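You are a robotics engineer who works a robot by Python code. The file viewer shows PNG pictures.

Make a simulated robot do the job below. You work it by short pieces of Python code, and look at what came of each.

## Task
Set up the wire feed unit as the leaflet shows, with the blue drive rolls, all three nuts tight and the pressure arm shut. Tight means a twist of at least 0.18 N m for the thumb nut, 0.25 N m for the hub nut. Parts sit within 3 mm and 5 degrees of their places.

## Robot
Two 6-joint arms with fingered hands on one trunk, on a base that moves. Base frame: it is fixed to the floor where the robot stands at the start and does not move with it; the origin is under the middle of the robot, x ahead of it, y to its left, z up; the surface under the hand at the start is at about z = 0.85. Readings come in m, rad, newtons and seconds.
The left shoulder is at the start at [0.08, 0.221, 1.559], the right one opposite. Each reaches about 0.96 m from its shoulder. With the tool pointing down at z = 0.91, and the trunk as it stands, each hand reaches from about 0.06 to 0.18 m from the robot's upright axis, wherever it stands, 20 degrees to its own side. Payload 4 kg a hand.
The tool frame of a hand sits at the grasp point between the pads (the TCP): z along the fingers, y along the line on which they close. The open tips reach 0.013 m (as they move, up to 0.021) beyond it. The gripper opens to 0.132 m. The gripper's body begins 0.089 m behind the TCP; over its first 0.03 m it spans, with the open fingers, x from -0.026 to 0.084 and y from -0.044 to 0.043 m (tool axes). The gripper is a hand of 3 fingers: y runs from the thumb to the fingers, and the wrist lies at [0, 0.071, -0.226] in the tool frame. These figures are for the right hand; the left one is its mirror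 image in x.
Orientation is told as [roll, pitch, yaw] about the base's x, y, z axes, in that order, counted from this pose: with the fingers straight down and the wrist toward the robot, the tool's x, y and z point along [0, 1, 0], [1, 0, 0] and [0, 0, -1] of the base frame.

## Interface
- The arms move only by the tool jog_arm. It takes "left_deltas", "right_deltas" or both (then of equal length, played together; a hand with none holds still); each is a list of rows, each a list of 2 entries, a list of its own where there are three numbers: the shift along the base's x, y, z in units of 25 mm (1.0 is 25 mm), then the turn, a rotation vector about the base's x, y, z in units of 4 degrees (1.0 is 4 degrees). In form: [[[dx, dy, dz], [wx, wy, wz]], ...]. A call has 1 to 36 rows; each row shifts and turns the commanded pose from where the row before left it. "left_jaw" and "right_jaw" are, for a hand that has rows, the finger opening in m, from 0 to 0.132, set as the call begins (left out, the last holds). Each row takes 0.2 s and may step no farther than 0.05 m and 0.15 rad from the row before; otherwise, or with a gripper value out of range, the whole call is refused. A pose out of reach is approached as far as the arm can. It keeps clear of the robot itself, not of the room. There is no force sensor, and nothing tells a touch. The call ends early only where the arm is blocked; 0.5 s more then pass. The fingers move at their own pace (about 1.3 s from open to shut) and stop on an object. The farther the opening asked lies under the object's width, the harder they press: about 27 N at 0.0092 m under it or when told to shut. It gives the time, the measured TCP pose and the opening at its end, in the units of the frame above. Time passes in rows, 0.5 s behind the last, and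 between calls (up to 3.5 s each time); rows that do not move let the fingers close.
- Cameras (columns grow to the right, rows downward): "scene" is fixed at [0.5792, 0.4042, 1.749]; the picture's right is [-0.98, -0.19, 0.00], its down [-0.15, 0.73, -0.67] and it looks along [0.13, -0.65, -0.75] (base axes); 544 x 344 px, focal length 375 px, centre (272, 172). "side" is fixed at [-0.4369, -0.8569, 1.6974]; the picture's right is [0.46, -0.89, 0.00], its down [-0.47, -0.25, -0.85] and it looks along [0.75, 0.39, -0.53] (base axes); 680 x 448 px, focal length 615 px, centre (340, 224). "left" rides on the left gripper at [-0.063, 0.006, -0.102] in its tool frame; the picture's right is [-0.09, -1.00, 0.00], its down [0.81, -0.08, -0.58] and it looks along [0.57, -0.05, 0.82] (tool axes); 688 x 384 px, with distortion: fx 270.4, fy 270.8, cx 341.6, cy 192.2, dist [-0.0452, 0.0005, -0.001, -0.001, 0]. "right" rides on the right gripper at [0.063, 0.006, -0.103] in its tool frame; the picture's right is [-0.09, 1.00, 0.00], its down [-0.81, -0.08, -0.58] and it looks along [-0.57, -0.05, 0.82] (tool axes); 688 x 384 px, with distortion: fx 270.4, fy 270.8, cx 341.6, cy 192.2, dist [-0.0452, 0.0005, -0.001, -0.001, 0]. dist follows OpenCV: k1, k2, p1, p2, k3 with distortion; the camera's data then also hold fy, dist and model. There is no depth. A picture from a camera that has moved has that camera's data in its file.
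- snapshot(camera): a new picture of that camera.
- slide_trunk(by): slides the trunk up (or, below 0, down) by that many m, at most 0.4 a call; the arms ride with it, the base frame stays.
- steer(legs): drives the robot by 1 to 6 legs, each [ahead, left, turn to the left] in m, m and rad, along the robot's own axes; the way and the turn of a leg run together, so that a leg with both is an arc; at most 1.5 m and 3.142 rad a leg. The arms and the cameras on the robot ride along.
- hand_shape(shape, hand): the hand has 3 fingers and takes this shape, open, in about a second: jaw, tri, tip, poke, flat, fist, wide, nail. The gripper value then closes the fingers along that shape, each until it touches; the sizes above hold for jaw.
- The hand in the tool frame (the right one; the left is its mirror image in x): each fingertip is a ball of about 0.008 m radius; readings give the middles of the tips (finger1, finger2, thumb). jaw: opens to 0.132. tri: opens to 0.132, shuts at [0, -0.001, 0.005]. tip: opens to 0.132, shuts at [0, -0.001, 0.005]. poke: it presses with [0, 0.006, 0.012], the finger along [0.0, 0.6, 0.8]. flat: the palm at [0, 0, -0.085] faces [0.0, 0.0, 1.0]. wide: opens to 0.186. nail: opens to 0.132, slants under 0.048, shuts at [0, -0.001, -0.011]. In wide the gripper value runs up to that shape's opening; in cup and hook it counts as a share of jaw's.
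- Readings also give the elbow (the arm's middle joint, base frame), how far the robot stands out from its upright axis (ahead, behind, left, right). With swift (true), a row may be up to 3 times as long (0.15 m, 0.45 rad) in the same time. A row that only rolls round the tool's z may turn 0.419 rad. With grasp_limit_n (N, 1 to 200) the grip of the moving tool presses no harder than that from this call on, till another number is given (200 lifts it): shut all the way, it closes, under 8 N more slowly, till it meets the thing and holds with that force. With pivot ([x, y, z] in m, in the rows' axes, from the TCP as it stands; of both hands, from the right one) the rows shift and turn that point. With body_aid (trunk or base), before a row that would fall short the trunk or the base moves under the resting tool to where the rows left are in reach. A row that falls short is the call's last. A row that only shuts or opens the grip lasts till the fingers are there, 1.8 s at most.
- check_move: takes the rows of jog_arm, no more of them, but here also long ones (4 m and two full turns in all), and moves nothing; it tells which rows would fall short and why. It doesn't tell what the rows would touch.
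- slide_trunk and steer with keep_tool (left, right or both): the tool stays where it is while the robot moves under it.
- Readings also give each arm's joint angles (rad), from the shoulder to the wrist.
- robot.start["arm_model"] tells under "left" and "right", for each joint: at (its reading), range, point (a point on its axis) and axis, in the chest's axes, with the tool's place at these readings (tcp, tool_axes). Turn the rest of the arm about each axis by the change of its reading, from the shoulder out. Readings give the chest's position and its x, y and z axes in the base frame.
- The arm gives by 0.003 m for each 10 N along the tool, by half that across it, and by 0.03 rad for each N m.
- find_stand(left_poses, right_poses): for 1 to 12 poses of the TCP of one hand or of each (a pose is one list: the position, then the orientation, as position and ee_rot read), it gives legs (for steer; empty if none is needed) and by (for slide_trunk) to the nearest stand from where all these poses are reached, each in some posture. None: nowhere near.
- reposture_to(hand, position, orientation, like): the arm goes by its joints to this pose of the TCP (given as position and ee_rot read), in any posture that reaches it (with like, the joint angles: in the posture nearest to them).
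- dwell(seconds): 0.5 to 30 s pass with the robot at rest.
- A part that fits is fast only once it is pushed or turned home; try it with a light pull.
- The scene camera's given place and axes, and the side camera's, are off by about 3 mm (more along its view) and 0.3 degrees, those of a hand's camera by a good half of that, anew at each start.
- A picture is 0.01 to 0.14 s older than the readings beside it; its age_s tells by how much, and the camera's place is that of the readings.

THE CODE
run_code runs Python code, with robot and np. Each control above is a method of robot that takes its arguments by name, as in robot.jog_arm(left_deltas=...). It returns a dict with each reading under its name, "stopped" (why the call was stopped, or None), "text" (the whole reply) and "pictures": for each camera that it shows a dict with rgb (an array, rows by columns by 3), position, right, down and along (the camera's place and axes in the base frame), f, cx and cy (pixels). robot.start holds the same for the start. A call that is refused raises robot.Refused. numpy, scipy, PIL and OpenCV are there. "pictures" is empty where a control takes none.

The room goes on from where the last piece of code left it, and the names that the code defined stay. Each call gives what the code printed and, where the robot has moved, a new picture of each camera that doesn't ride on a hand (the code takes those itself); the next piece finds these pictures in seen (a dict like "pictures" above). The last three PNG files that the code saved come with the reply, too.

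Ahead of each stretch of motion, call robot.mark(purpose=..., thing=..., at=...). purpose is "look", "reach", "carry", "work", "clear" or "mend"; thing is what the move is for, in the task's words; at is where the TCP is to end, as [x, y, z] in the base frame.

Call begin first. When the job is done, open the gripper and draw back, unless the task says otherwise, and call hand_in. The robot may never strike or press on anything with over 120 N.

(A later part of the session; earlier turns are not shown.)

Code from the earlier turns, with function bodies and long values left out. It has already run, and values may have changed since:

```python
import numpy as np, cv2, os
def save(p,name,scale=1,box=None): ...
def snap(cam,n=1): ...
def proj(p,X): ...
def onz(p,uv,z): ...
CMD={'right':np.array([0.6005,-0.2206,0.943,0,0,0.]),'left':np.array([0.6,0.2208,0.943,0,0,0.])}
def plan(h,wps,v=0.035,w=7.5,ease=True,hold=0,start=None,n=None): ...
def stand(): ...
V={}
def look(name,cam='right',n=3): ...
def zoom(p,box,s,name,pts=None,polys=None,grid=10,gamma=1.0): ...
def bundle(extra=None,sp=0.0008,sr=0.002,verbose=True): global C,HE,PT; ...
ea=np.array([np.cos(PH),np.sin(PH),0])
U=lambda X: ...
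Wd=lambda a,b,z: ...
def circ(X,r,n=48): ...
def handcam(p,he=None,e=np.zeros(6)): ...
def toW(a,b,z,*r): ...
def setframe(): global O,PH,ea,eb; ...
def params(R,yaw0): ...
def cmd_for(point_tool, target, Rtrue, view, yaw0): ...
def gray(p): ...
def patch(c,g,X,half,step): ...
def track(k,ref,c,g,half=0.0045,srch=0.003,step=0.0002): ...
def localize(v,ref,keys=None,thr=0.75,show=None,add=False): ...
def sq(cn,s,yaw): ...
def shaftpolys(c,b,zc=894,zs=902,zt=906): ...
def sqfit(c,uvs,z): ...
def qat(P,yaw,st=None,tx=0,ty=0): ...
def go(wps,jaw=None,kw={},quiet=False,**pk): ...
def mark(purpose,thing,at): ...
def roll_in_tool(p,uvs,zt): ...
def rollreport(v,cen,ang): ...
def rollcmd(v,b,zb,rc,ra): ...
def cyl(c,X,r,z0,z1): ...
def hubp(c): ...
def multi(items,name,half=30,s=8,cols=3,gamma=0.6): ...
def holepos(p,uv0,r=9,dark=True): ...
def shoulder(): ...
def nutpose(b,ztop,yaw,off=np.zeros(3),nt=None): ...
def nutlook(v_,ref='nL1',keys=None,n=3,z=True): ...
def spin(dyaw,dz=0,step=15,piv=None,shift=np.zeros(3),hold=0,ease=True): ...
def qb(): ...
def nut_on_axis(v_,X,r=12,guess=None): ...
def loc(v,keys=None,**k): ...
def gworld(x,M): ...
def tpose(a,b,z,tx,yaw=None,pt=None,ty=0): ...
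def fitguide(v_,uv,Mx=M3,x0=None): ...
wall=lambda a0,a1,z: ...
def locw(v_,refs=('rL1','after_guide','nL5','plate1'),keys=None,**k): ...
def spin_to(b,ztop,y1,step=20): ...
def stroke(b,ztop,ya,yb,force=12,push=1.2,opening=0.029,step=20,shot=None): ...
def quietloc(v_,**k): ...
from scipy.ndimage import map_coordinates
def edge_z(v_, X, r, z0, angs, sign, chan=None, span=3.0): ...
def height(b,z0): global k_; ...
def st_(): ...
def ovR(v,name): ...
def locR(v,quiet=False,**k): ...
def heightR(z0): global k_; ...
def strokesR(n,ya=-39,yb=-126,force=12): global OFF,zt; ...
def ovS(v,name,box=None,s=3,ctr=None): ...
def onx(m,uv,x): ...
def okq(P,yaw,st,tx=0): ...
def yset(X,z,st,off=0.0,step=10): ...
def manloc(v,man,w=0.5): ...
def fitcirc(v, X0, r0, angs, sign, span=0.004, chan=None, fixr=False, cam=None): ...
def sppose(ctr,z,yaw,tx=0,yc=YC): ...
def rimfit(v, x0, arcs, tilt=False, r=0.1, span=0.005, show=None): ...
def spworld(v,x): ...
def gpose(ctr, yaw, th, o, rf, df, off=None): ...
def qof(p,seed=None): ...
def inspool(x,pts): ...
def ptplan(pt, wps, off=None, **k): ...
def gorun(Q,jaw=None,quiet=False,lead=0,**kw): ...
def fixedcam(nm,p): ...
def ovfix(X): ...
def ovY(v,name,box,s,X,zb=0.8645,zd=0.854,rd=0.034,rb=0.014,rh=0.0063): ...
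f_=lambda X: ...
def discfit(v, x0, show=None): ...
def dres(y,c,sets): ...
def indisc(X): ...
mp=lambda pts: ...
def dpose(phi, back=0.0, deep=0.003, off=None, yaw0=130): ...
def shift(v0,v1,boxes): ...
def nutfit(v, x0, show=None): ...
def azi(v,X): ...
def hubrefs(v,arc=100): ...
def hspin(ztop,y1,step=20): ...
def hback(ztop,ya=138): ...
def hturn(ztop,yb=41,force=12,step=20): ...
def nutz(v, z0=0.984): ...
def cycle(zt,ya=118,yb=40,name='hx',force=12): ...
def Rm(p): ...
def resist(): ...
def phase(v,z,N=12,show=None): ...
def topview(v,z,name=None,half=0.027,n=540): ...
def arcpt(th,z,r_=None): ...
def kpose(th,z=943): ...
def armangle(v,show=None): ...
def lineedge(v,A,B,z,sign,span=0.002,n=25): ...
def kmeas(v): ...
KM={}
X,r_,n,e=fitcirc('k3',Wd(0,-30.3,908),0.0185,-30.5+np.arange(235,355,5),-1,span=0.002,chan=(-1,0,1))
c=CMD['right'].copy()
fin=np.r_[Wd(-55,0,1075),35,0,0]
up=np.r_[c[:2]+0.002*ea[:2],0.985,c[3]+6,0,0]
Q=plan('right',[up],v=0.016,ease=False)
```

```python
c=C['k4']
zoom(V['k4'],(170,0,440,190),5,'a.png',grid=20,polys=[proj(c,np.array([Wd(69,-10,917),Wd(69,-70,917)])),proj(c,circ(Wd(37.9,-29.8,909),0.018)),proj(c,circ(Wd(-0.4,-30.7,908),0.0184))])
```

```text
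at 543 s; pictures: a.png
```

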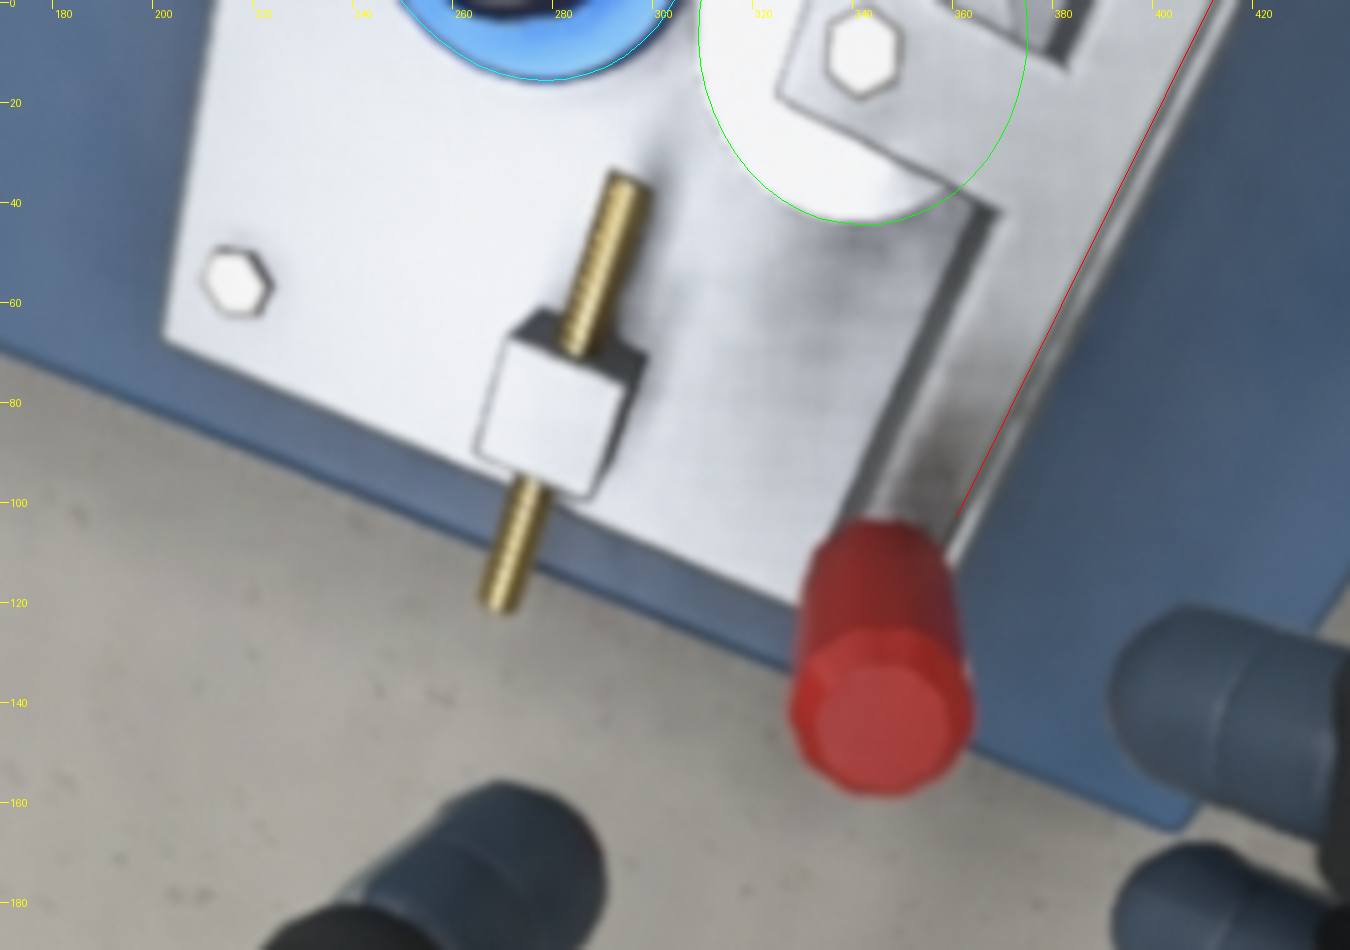

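```python
c=CMD['right'].copy();fin=np.r_[Wd(-55,10,1075),52,0,0];d=fin[:3]-c[:3]
mark('clear','pressure arm',fin)
go([np.r_[c[:2]+0.3*d[:2],1.03,20,0,0],fin],v=0.035,jaw=0.132)
look('end',n=4);C['end']=handcam(V['end']);c=C['end']
save(V['end'],'a.png',2)
uv=proj(c,Wd(20,0,905));print(uv)
polys=[proj(c,circ(Wd(0,b,926),0.0135)) for b in (30,-30)]+[proj(c,np.array([Wd(12.5,-9,918),Wd(24.5,-9,918),Wd(24.5,9,918),Wd(12.5,9,918),Wd(12.5,-9,918)]))]
zoom(V['end'],(int(uv[0]-110),max(0,int(uv[1]-70)),int(uv[0]+110),int(uv[1]+70)),6,'b.png',grid=20,polys=polys)
sd=snap('side',4);zoom(sd,(260,190,480,370),6,'c.png',grid=20)
```

```text
t 546.5 stopped None | cmd [ 0.4321 -0.4433  1.075  52.      0.      0.    ] 
  err mm [-1.5 -0.5  0.3] deg [-0.11 -0.42  0.08] open 0.1317 chest [0.1927, 0.004, 1.5833] 
  q [1.613, -0.305, 0.0, 2.241, -0.606, -1.569, -2.154] tips [[0.0115, 0.0738, 0.0047], [-0.0121, 0.0736, 0.0057], [0.0005, -0.0752, 0.0035]]
[348.2728 153.0216]
at 546 s; pictures: scene, side, a.png, b.png, c.png
```

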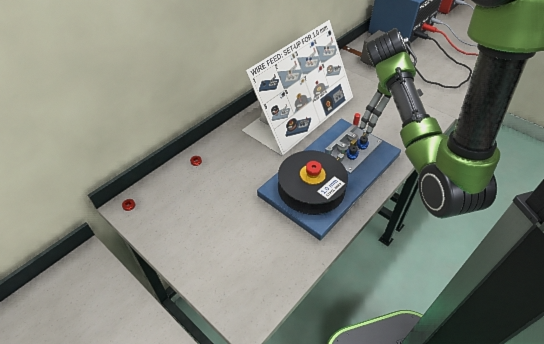

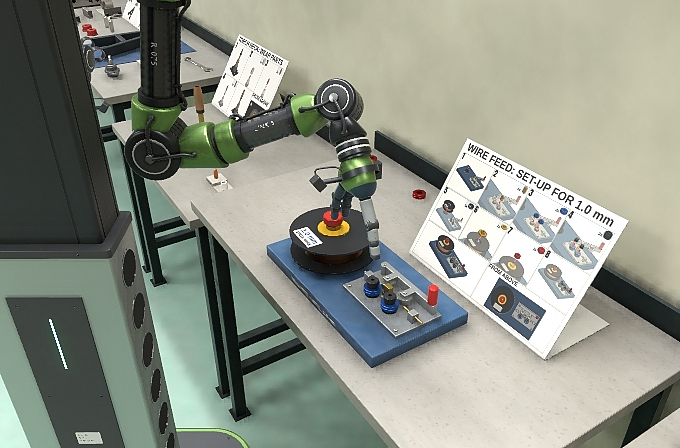

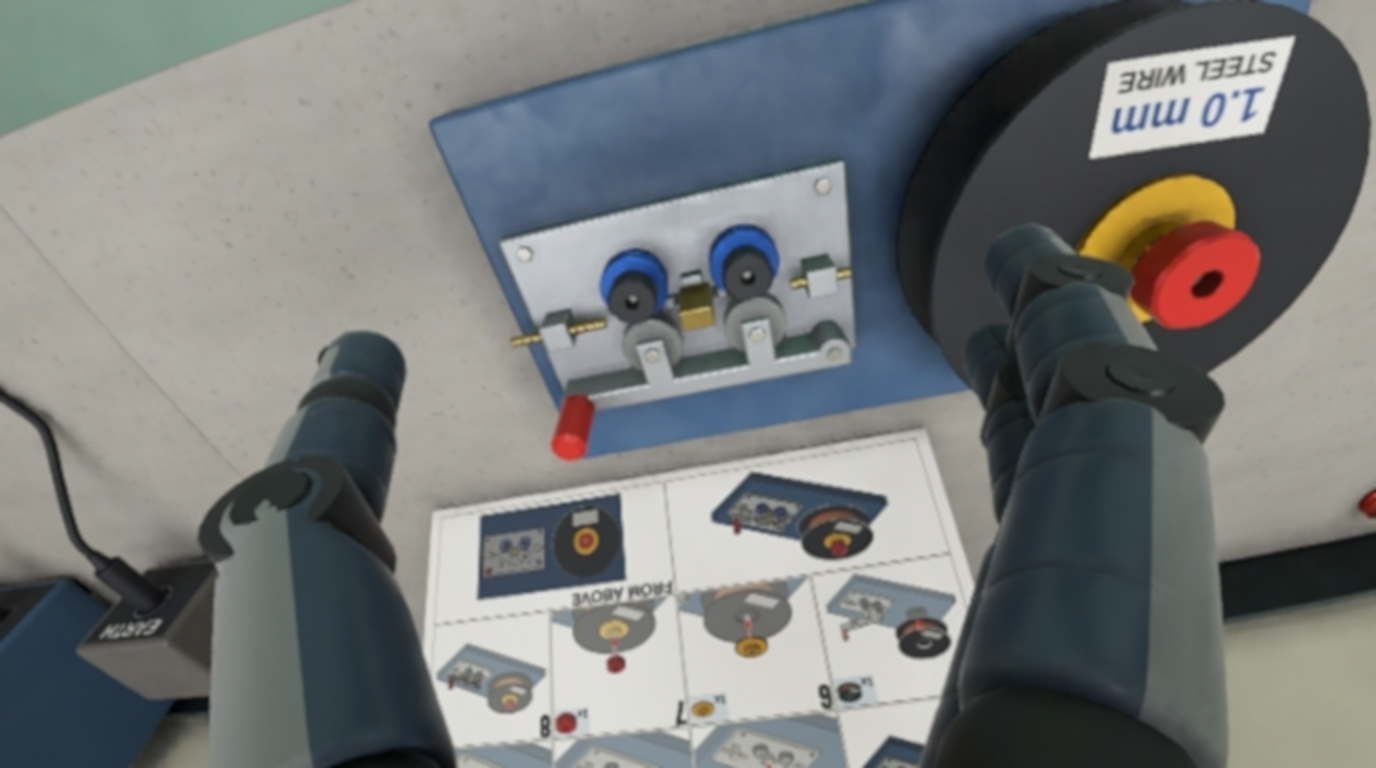

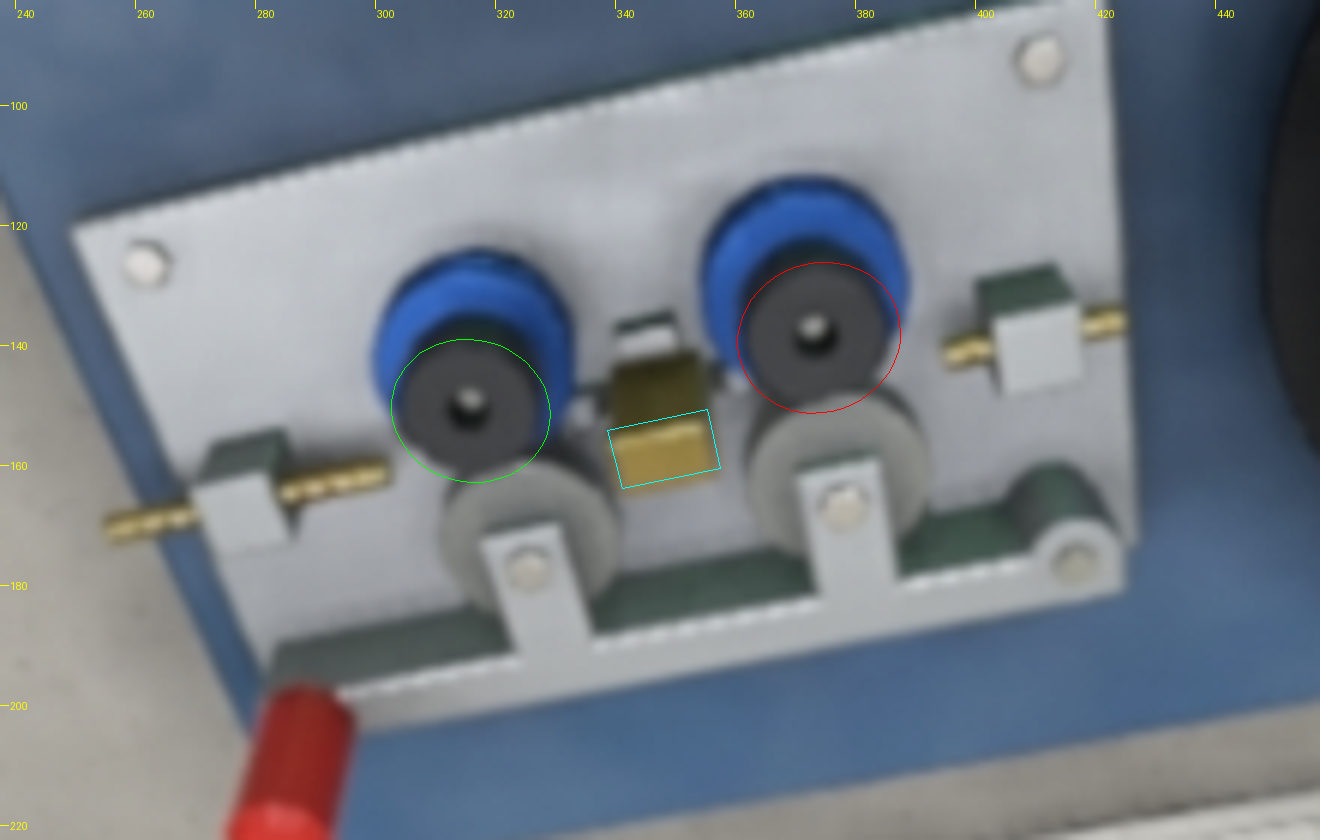

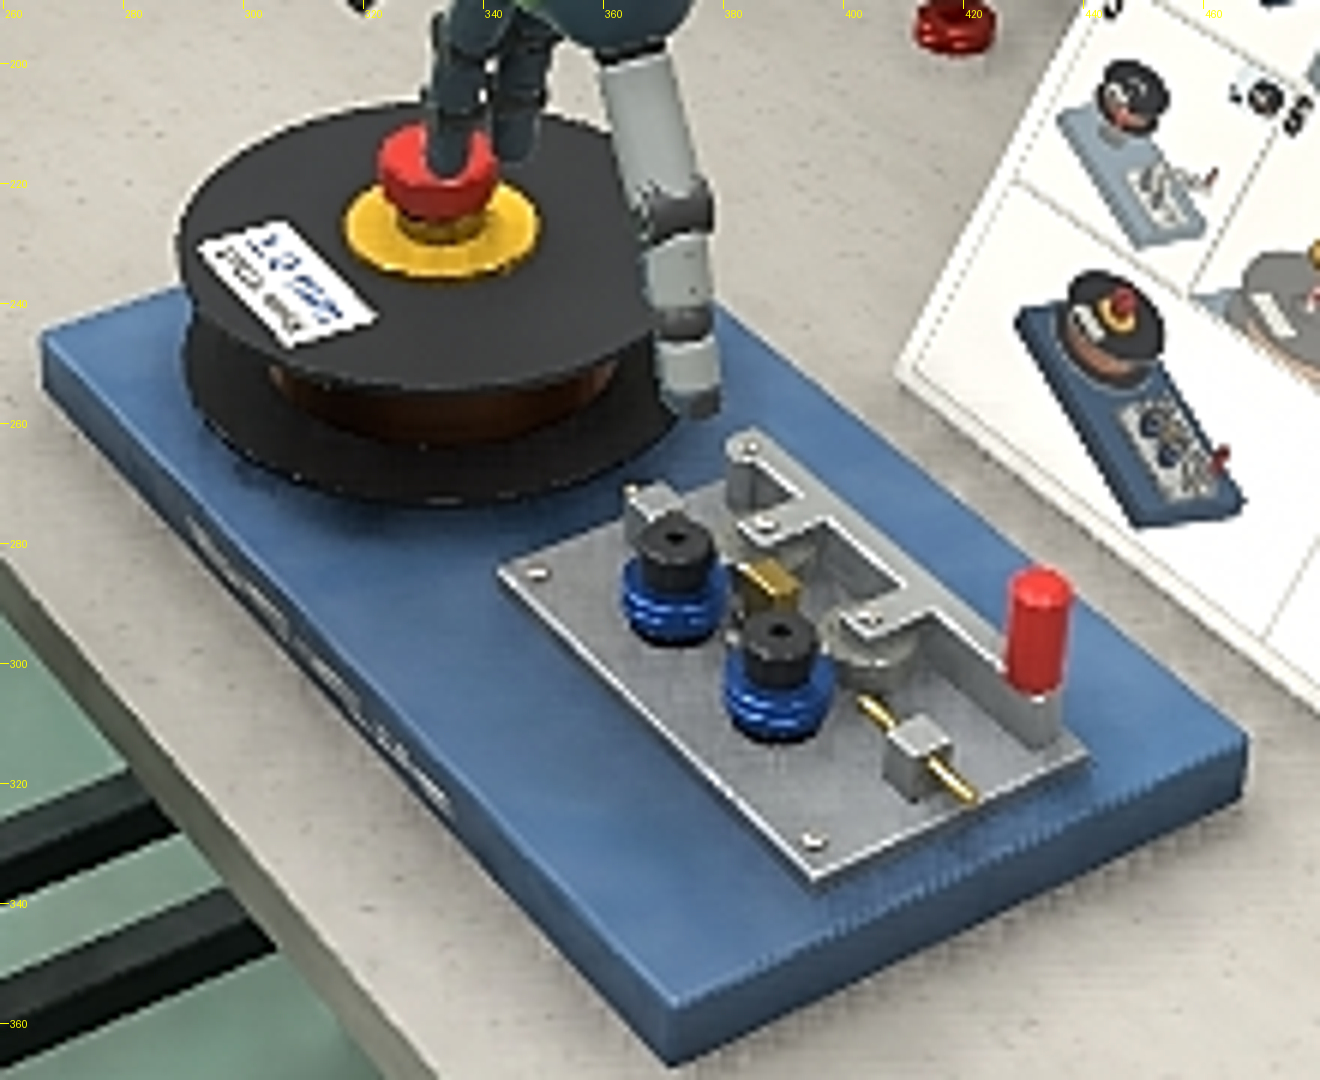

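Request:
hand_in()

```text
Handed in.
```

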